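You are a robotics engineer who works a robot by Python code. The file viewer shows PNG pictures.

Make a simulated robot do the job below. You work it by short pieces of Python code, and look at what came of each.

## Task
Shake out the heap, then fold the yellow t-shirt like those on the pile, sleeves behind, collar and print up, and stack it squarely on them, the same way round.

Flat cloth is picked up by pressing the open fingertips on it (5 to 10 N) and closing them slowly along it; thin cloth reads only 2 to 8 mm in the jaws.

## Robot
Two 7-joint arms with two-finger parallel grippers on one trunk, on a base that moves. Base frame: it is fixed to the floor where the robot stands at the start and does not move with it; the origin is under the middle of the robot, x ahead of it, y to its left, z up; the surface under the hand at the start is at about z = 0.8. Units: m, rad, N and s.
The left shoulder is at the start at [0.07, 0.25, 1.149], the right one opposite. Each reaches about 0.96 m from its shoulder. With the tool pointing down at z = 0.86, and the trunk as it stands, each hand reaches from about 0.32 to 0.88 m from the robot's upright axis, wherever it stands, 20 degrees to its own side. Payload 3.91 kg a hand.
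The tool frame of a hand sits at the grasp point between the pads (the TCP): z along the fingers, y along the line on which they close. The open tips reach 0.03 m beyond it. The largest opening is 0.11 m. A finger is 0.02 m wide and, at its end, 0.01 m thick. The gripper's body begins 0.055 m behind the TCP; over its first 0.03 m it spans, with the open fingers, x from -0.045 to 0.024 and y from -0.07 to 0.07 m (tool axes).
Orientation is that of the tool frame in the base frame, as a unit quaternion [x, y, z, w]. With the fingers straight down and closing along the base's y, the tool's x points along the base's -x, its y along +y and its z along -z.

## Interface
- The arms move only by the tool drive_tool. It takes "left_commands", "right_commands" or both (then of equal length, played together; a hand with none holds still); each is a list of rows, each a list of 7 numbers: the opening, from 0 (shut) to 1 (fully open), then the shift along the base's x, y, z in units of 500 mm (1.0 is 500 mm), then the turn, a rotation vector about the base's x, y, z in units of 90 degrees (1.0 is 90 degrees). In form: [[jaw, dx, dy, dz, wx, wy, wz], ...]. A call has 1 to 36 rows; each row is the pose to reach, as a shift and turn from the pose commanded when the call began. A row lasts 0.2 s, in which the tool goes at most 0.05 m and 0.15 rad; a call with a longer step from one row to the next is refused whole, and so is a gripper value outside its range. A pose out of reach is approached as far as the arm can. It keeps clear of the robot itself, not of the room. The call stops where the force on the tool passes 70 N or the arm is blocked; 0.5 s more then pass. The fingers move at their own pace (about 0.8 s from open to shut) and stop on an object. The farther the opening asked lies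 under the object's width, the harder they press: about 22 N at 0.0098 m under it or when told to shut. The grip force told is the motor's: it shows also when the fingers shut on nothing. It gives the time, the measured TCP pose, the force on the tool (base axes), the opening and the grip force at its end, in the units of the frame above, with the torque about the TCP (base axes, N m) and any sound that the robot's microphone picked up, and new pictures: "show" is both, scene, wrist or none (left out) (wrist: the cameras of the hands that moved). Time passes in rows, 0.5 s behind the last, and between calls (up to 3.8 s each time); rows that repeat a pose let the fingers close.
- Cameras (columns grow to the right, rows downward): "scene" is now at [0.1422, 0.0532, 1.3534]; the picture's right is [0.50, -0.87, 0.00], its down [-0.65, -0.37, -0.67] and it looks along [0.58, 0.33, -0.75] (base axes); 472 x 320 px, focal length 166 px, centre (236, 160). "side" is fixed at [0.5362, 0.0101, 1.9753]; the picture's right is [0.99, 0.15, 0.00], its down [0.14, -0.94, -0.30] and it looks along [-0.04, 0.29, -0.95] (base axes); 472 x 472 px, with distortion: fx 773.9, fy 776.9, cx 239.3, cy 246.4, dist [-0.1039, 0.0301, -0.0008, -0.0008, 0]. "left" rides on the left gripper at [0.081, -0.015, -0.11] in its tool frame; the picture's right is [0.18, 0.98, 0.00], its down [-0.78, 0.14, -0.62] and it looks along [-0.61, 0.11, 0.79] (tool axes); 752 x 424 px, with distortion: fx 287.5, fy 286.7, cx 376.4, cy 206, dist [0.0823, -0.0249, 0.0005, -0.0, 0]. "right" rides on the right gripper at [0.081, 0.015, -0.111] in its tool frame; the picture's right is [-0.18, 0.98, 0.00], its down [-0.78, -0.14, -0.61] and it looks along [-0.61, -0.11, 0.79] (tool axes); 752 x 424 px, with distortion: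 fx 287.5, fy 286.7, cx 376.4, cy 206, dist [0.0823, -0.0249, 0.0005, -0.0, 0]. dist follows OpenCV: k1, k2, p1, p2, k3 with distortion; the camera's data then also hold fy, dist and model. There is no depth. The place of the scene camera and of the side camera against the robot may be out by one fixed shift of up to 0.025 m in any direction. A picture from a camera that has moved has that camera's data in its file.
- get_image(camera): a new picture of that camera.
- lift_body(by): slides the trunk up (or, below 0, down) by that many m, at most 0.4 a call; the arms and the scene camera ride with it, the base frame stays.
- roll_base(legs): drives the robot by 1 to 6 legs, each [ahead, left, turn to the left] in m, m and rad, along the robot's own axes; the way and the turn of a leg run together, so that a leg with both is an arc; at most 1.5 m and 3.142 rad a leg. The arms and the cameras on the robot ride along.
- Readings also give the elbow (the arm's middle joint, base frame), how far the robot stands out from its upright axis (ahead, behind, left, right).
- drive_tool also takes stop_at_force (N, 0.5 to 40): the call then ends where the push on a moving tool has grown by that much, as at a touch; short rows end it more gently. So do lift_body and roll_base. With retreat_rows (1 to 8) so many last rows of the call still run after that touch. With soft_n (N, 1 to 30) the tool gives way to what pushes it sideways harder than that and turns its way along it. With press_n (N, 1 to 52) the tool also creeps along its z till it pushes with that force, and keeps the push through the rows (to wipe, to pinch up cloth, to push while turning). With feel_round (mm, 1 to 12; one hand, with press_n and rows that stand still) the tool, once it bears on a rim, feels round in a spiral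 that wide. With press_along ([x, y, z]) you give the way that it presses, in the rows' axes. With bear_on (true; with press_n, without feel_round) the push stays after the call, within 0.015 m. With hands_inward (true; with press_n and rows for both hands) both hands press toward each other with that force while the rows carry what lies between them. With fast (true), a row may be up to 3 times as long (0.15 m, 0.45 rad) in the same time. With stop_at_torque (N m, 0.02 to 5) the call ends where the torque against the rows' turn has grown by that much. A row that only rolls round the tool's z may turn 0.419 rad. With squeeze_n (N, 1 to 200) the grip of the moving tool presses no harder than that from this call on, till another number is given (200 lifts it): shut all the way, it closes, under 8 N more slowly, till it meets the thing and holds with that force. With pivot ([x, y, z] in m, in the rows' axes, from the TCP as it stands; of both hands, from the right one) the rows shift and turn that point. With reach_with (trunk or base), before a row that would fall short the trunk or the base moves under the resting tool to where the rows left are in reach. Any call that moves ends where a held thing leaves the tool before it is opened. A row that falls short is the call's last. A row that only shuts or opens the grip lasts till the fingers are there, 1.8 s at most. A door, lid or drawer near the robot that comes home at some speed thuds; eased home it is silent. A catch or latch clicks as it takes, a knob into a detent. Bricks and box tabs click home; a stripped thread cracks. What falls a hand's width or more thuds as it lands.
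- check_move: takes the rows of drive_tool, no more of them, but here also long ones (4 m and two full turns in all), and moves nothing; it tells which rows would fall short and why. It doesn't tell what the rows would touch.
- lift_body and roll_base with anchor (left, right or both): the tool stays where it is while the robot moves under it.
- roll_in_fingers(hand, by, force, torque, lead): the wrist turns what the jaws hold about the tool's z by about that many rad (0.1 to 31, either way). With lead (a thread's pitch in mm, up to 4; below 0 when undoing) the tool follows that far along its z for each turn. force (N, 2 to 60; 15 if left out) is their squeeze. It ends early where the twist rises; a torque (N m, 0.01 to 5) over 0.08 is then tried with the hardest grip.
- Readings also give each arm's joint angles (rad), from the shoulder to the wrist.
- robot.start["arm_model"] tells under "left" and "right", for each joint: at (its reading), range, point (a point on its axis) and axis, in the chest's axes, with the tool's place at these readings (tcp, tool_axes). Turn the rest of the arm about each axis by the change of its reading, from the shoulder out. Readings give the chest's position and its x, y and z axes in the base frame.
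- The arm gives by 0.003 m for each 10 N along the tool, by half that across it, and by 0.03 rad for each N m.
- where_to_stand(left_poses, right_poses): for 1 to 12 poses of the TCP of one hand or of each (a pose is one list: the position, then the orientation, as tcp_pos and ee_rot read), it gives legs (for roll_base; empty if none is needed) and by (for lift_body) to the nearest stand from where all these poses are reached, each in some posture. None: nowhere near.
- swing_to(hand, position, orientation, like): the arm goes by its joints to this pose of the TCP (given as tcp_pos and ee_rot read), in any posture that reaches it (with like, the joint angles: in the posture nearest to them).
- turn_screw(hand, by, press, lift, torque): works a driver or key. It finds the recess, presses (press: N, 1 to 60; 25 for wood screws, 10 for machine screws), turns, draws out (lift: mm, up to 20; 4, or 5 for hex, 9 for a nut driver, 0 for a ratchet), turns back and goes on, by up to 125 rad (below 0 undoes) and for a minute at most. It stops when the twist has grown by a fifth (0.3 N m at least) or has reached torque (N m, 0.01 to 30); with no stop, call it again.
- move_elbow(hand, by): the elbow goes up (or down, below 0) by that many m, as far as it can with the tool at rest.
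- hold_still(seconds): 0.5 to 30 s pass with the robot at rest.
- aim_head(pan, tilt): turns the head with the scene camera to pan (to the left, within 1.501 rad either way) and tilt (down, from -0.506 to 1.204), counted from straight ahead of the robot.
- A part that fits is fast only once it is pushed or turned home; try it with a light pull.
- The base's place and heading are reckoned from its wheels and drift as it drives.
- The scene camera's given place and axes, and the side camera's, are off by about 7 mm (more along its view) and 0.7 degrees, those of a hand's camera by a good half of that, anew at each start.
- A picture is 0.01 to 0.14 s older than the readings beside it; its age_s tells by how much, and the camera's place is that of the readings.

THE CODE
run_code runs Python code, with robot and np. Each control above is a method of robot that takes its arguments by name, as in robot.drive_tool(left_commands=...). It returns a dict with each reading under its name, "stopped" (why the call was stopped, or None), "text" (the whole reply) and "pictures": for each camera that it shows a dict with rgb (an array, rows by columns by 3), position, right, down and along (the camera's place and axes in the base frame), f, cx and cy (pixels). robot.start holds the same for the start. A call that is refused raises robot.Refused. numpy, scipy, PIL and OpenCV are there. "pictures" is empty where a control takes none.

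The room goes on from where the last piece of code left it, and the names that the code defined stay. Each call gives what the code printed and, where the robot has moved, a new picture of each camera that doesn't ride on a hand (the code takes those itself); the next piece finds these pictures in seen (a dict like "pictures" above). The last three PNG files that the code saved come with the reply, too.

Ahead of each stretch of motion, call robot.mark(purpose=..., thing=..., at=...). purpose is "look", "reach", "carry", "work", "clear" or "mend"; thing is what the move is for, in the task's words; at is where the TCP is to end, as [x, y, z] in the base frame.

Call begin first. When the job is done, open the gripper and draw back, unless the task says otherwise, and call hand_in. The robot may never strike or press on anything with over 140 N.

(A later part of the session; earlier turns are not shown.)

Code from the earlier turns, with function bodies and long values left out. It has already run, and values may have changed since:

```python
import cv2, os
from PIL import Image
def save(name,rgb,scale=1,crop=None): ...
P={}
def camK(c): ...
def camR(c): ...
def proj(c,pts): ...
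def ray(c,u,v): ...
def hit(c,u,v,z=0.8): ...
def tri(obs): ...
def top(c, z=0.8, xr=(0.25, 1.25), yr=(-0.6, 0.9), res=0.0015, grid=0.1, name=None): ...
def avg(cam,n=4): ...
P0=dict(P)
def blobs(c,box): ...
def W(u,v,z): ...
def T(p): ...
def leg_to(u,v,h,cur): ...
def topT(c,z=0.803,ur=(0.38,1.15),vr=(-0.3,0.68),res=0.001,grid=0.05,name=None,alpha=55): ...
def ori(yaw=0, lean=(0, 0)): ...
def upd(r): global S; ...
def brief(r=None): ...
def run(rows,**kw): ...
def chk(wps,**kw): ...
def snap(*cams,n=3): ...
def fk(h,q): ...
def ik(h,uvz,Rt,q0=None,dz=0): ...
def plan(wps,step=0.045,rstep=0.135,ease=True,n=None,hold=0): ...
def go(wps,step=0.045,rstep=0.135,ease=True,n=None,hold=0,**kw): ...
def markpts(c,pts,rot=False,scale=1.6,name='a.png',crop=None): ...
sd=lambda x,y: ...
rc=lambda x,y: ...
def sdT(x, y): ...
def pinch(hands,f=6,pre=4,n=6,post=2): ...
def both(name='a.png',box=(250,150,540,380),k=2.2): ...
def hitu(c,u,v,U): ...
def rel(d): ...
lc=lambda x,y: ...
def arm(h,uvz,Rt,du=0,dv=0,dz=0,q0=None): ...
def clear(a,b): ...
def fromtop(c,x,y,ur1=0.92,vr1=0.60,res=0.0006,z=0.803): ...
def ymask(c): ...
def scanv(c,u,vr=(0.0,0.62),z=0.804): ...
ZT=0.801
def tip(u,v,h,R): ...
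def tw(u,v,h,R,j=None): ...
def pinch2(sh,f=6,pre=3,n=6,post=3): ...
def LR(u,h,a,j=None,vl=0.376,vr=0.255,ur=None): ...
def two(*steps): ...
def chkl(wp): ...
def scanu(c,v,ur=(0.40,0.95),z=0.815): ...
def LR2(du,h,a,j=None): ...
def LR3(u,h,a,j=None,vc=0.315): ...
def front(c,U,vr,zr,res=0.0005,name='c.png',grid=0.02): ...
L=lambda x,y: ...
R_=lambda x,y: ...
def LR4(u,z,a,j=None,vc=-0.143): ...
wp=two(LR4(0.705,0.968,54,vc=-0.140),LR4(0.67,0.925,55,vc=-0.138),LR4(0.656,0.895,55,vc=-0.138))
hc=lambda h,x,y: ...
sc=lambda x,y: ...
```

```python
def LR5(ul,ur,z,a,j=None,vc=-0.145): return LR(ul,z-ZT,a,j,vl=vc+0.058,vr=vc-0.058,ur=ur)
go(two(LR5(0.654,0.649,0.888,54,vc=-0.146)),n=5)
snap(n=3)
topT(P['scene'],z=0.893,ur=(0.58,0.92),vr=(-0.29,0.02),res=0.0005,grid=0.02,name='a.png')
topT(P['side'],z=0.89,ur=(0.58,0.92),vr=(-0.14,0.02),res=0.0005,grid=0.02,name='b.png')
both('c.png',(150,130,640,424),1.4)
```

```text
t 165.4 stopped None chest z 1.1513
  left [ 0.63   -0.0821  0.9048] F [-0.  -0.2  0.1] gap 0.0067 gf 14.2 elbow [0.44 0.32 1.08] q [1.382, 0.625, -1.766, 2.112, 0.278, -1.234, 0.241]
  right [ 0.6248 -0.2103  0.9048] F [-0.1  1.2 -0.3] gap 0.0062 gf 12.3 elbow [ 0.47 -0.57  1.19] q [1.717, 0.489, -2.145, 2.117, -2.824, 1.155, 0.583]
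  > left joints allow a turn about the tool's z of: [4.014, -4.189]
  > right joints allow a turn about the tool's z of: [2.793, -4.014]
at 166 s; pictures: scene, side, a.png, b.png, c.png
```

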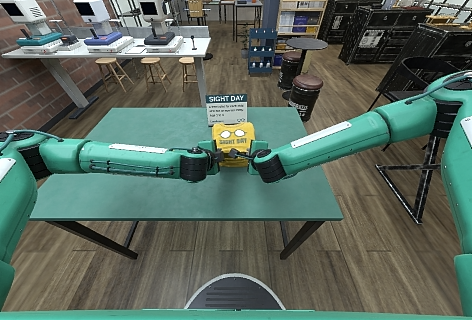

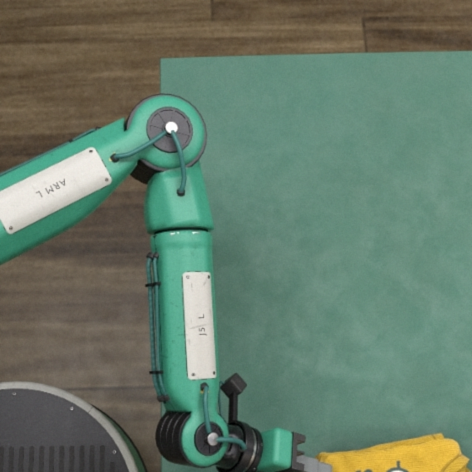

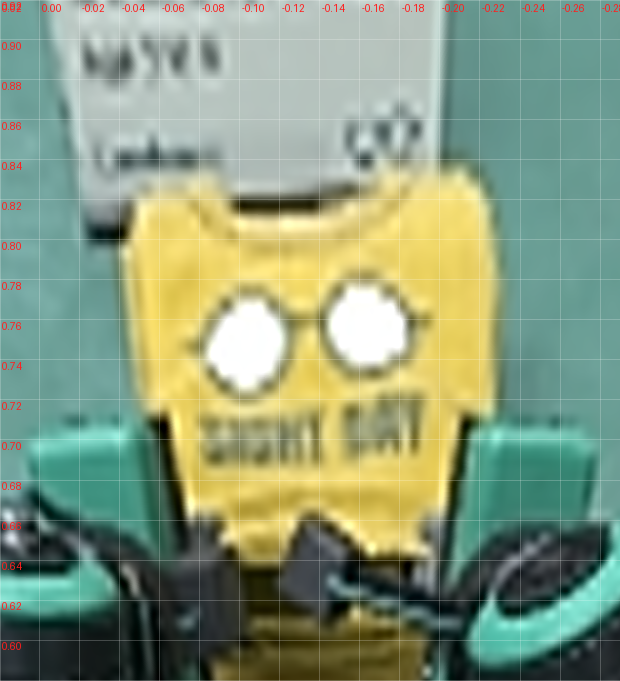

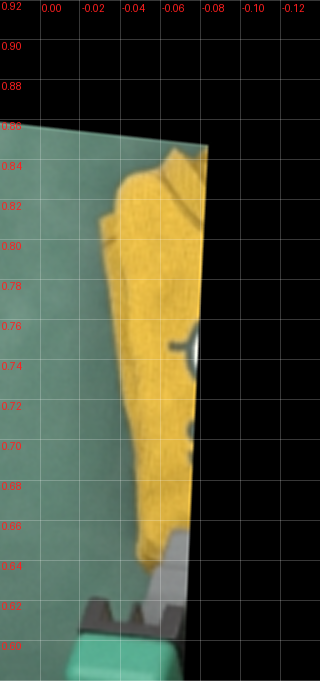

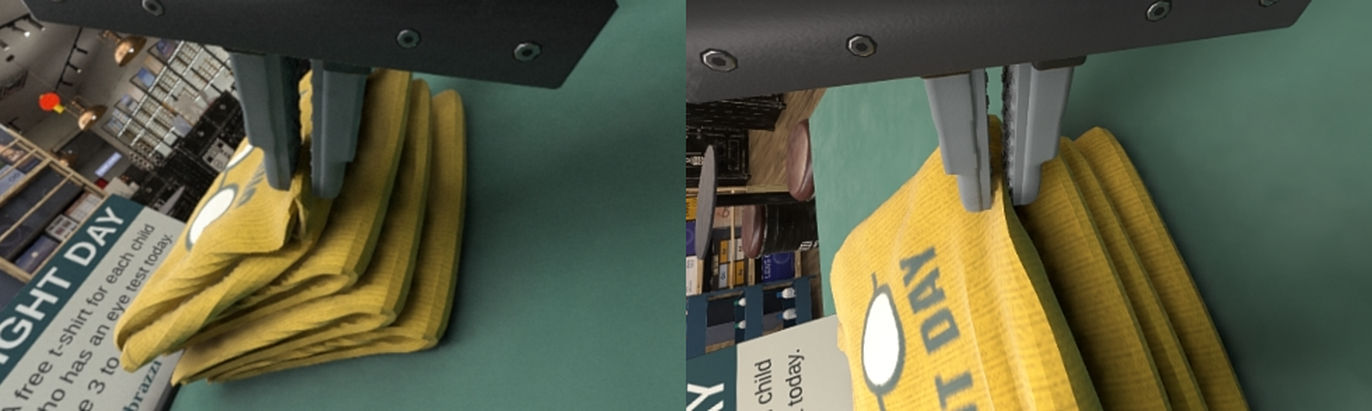

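```python
def lens(c,box,thr=185,amin=8):
    a=c['rgb'][box[1]:box[3],box[0]:box[2]].astype(int);m=(a.min(2)>thr).astype(np.uint8)
    n,l,s,ce=cv2.connectedComponentsWithStats(m)
    return sorted([(round(ce[i][0]+box[0],2),round(ce[i][1]+box[1],2),int(s[i][4])) for i in range(1,n) if s[i][4]>amin])
a=lens(P['scene'],(215,126,250,140));print(a)
bl=lens(P['left'],(420,110,480,210),150);br=lens(P['right'],(430,0,490,110),170);print(bl,br)
bl=max(bl,key=lambda x:x[2]);br=max(br,key=lambda x:x[2])
print(T(tri([(P['scene'],*a[0][:2]),(P['left'],*bl[:2])])[0]).round(3),T(tri([(P['scene'],*a[1][:2]),(P['right'],*br[:2])])[0]).round(3))
wp=two(LR5(0.625,0.622,0.893,50,0.18,vc=-0.143),LR5(0.59,0.59,0.925,40,0.25,vc=-0.143),(tw(0.60,-0.01,0.21,ori(-60,(10,-8)),0.6),tw(0.60,-0.27,0.21,ori(-60,(10,8)),0.6)))
chk(wp,step=0.035)
```

```text
[(np.float64(225.14), np.float64(134.05), 44), (np.float64(239.05), np.float64(132.6), 42)]
[(np.float64(430.11), np.float64(182.28), 102), (np.float64(451.21), np.float64(140.74), 518), (np.float64(475.97), np.float64(128.82), 103), (np.float64(476.0), np.float64(200.09), 11), (np.float64(478.5), np.float64(194.7), 10)] [(np.float64(462.21), np.float64(48.7), 1267), (np.float64(487.08), np.float64(15.93), 175)]
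[ 0.745 -0.102  0.897] [ 0.744 -0.163  0.903]
10 rows: every row is in reach
at 166 s; pictures: scene, side
```

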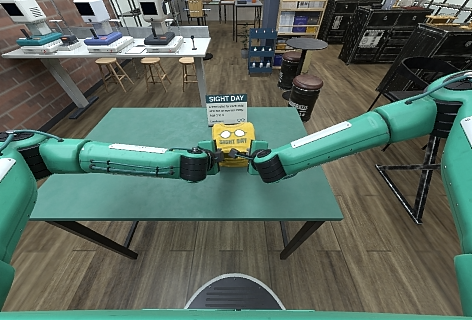

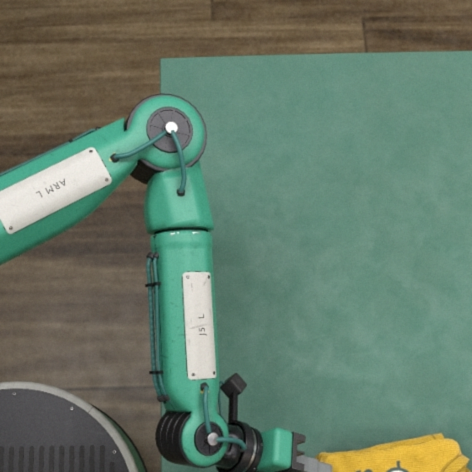

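```python
robot.mark(purpose='clear',thing='folded yellow t-shirt on the pile',at=W(0.60,-0.01,1.04).tolist())
go(two(LR5(0.654,0.650,0.891,54,0.2,vc=-0.145)),n=3,ease=False)
wp=two(LR5(0.622,0.62,0.893,50,0.2,vc=-0.145),LR5(0.59,0.59,0.925,40,0.25,vc=-0.145),(tw(0.60,-0.01,0.21,ori(-45,(5,-8)),0.7),tw(0.60,-0.27,0.21,ori(-20,(5,8)),0.7)))
go(wp,step=0.035)
snap(n=5)
topT(P['left'],z=0.892,ur=(0.58,0.92),vr=(-0.29,0.02),res=0.0005,grid=0.02,name='a.png')
both('b.png',(0,130,752,424),1.0)
save('c.png',P['scene']['rgb'],9,(185,85,285,185))
```

```text
t 166.4 stopped None chest z 1.1513
  left [ 0.63   -0.0805  0.909 ] F [-0.   0.3  0. ] gap 0.0217 gf 0.1 elbow [0.44 0.32 1.09] q [1.389, 0.634, -1.763, 2.119, 0.283, -1.227, 0.234]
  right [ 0.6265 -0.2097  0.9086] F [ 0.2 -0.2  0.1] gap 0.0219 gf 0.1 elbow [ 0.47 -0.58  1.19] q [1.723, 0.496, -2.14, 2.117, -2.82, 1.138, 0.578]
  > left joints allow a turn about the tool's z of: [4.014, -4.189]
  > right joints allow a turn about the tool's z of: [2.793, -4.014]
t 169.9 stopped None chest z 1.1517
  left [ 0.5971 -0.0061  1.0399] F [-0.1  0.2  0.1] gap 0.0756 gf 0.1 elbow [0.42 0.35 1.17] q [1.604, 0.726, -1.405, 1.906, 1.625, -1.58, 0.4]
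  right [ 0.5974 -0.2744  1.0396] F [-0.1 -0.2 -0.2] gap 0.0777 gf 0.1 elbow [ 0.4  -0.62  1.32] q [2.122, 0.613, -2.063, 1.894, -1.204, 1.133, -1.67]
  > left joints allow a turn about the tool's z of: [3.316, -2.618]
  > right joints allow a turn about the tool's z of: [4.887, -1.396]
at 170 s; pictures: scene, side, a.png, b.png, c.png
```

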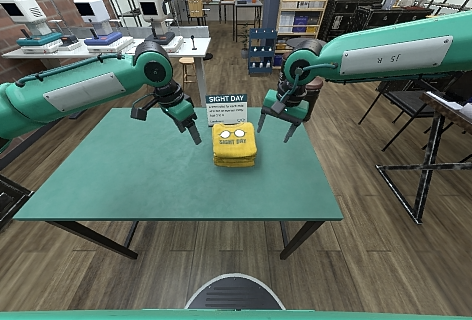

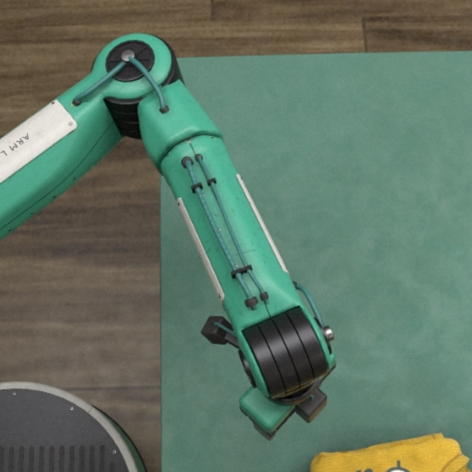

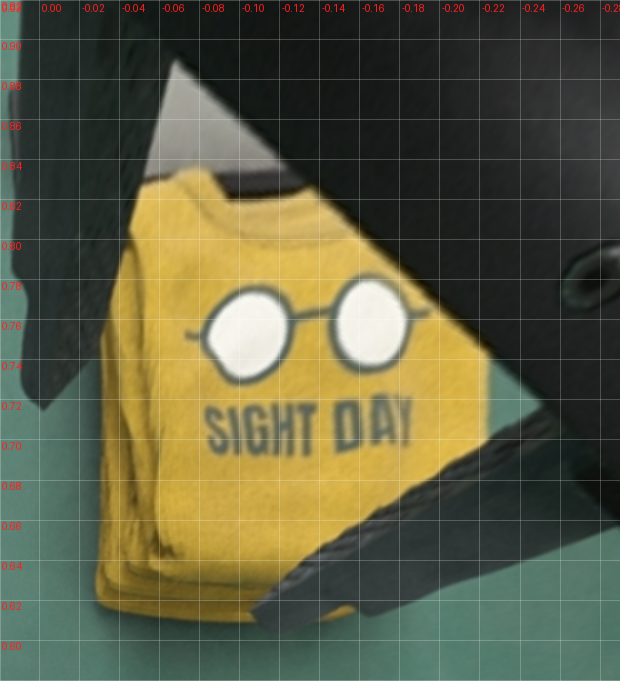

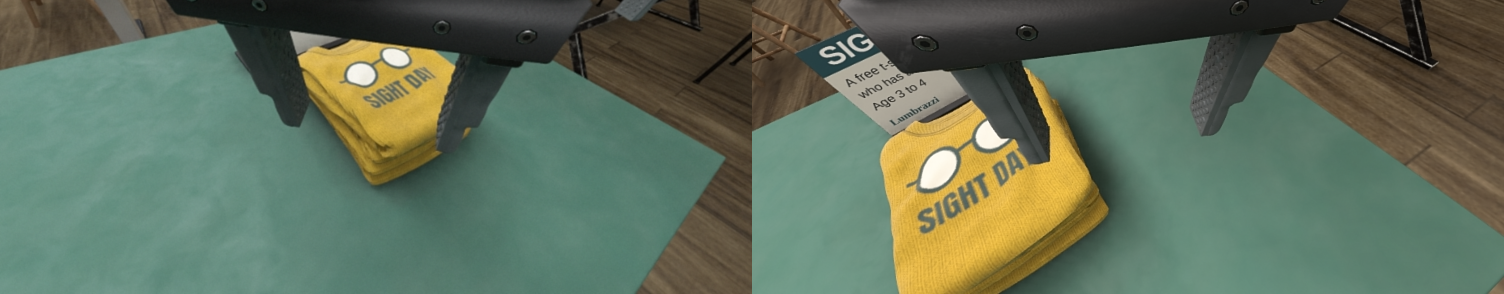

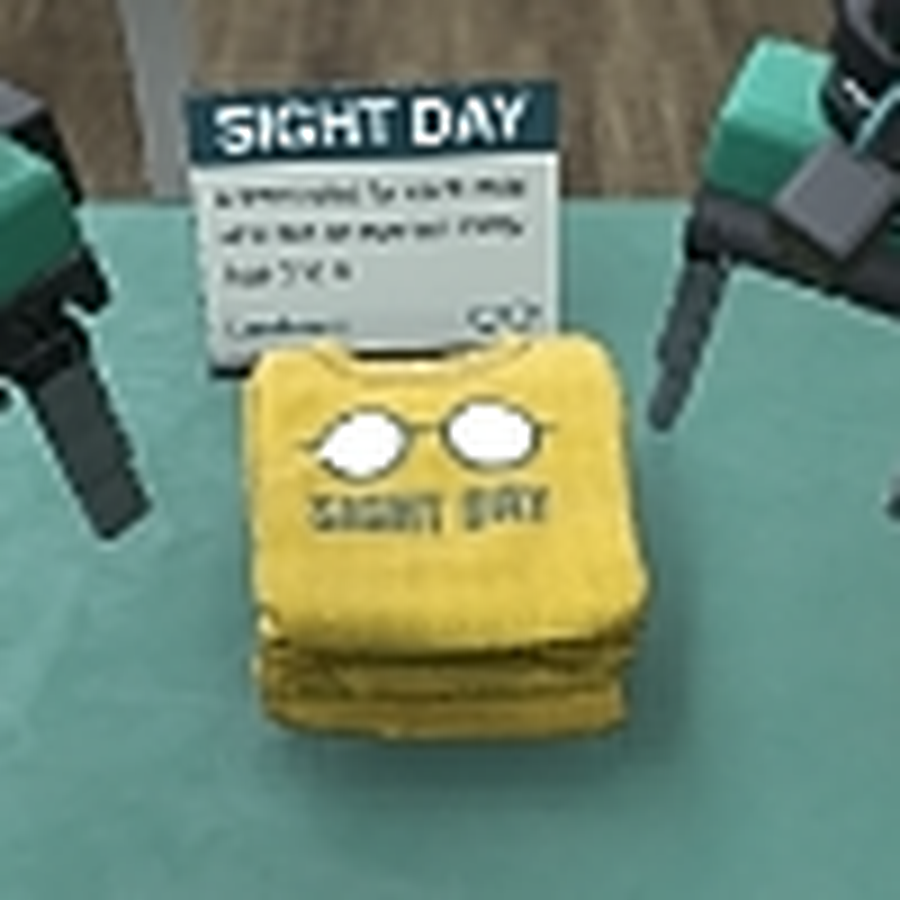

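```python
save('a.png',np.rot90(P['right']['rgb'],2),4,(90,170,390,424))
save('b.png',np.rot90(P['left']['rgb'],2),5,(270,150,500,330))
A_=topT(P['side'],z=0.882,ur=(0.58,0.90),vr=(-0.11,0.0),res=0.0004,grid=0.02);B_=topT(P0['side'],z=0.86,ur=(0.58,0.90),vr=(-0.11,0.0),res=0.0004,grid=0.02)
C_=topT(P['right'],z=0.888,ur=(0.58,0.90),vr=(-0.27,-0.01),res=0.0004,grid=0.02)
im=Image.new('RGB',(A_.width*2+C_.width,A_.height));im.paste(A_,(0,0));im.paste(B_,(A_.width,0));im.paste(C_,(2*A_.width,0));im.save('c.png')
```

```text
at 170 s; pictures: a.png, b.png, c.png
```

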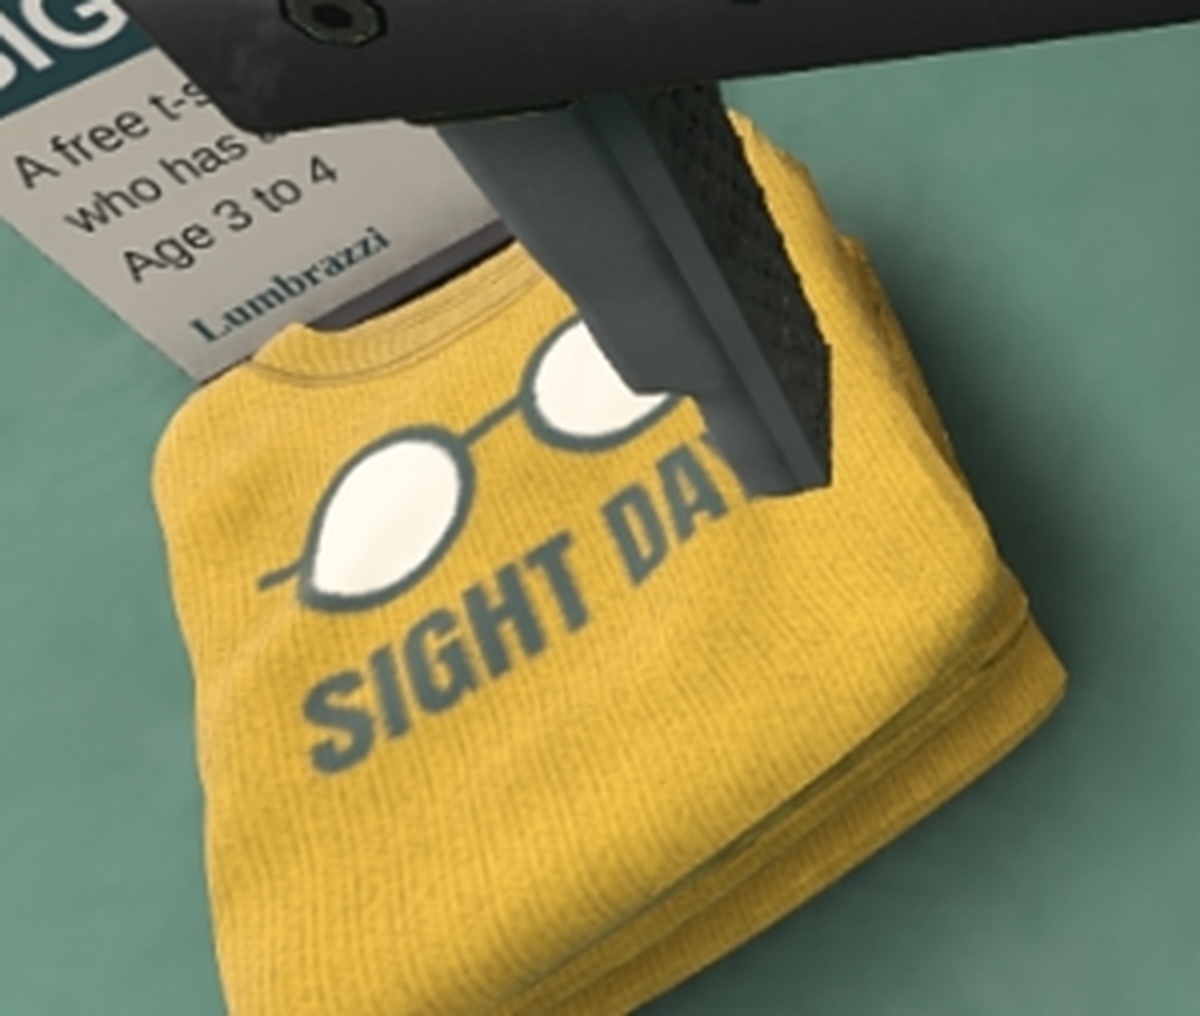

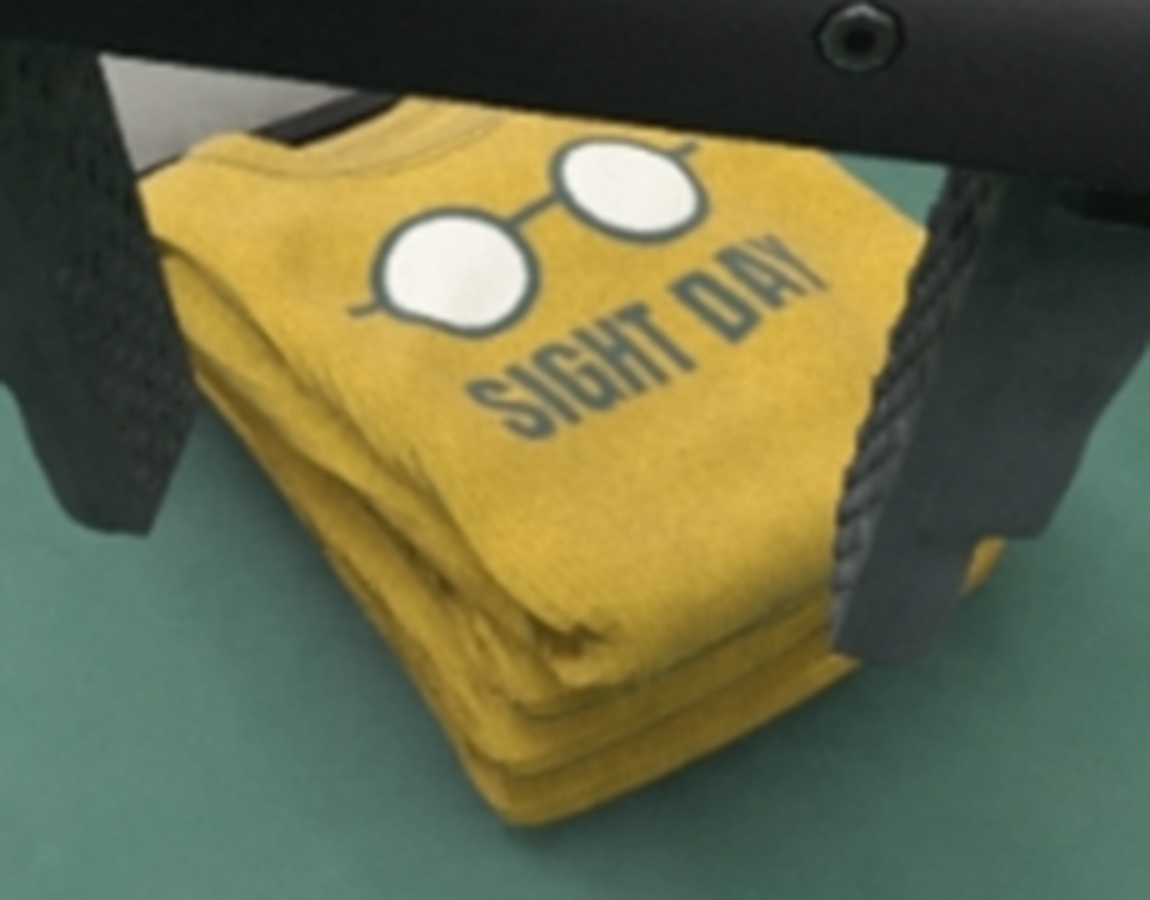

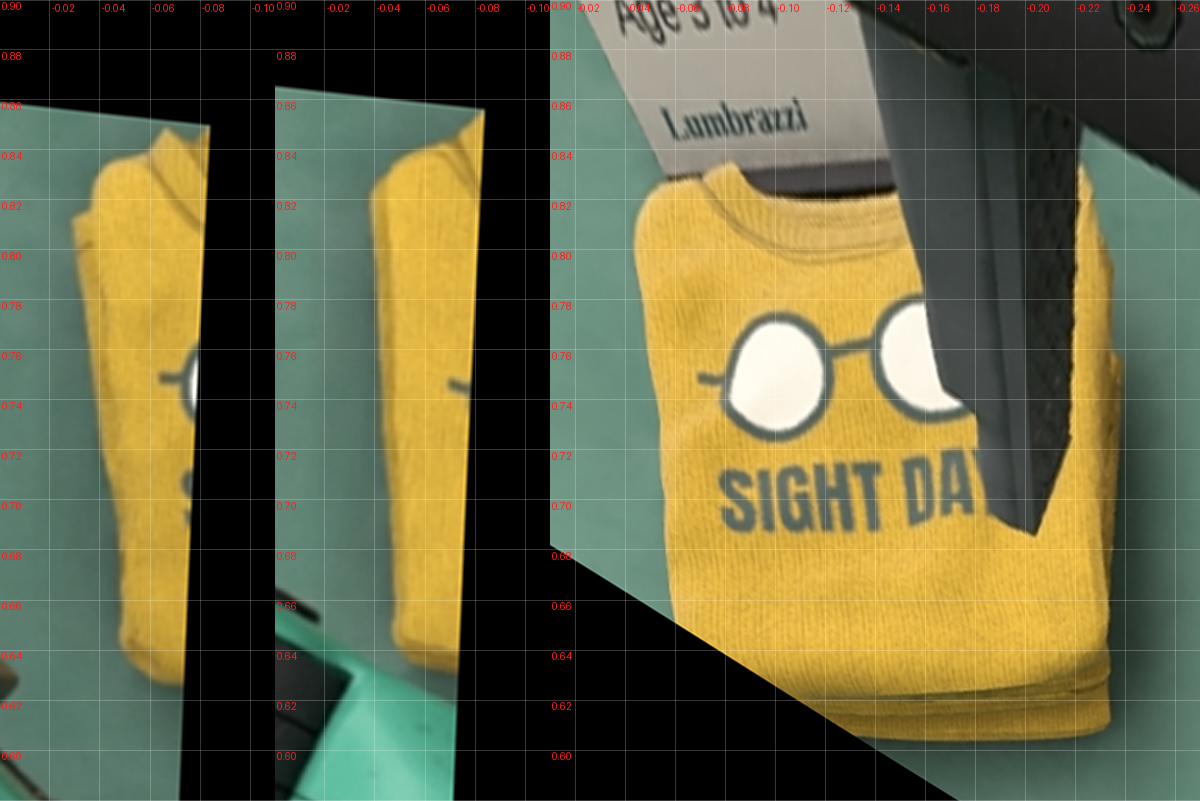

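Request:
hand_in()

```text
Handed in.
```

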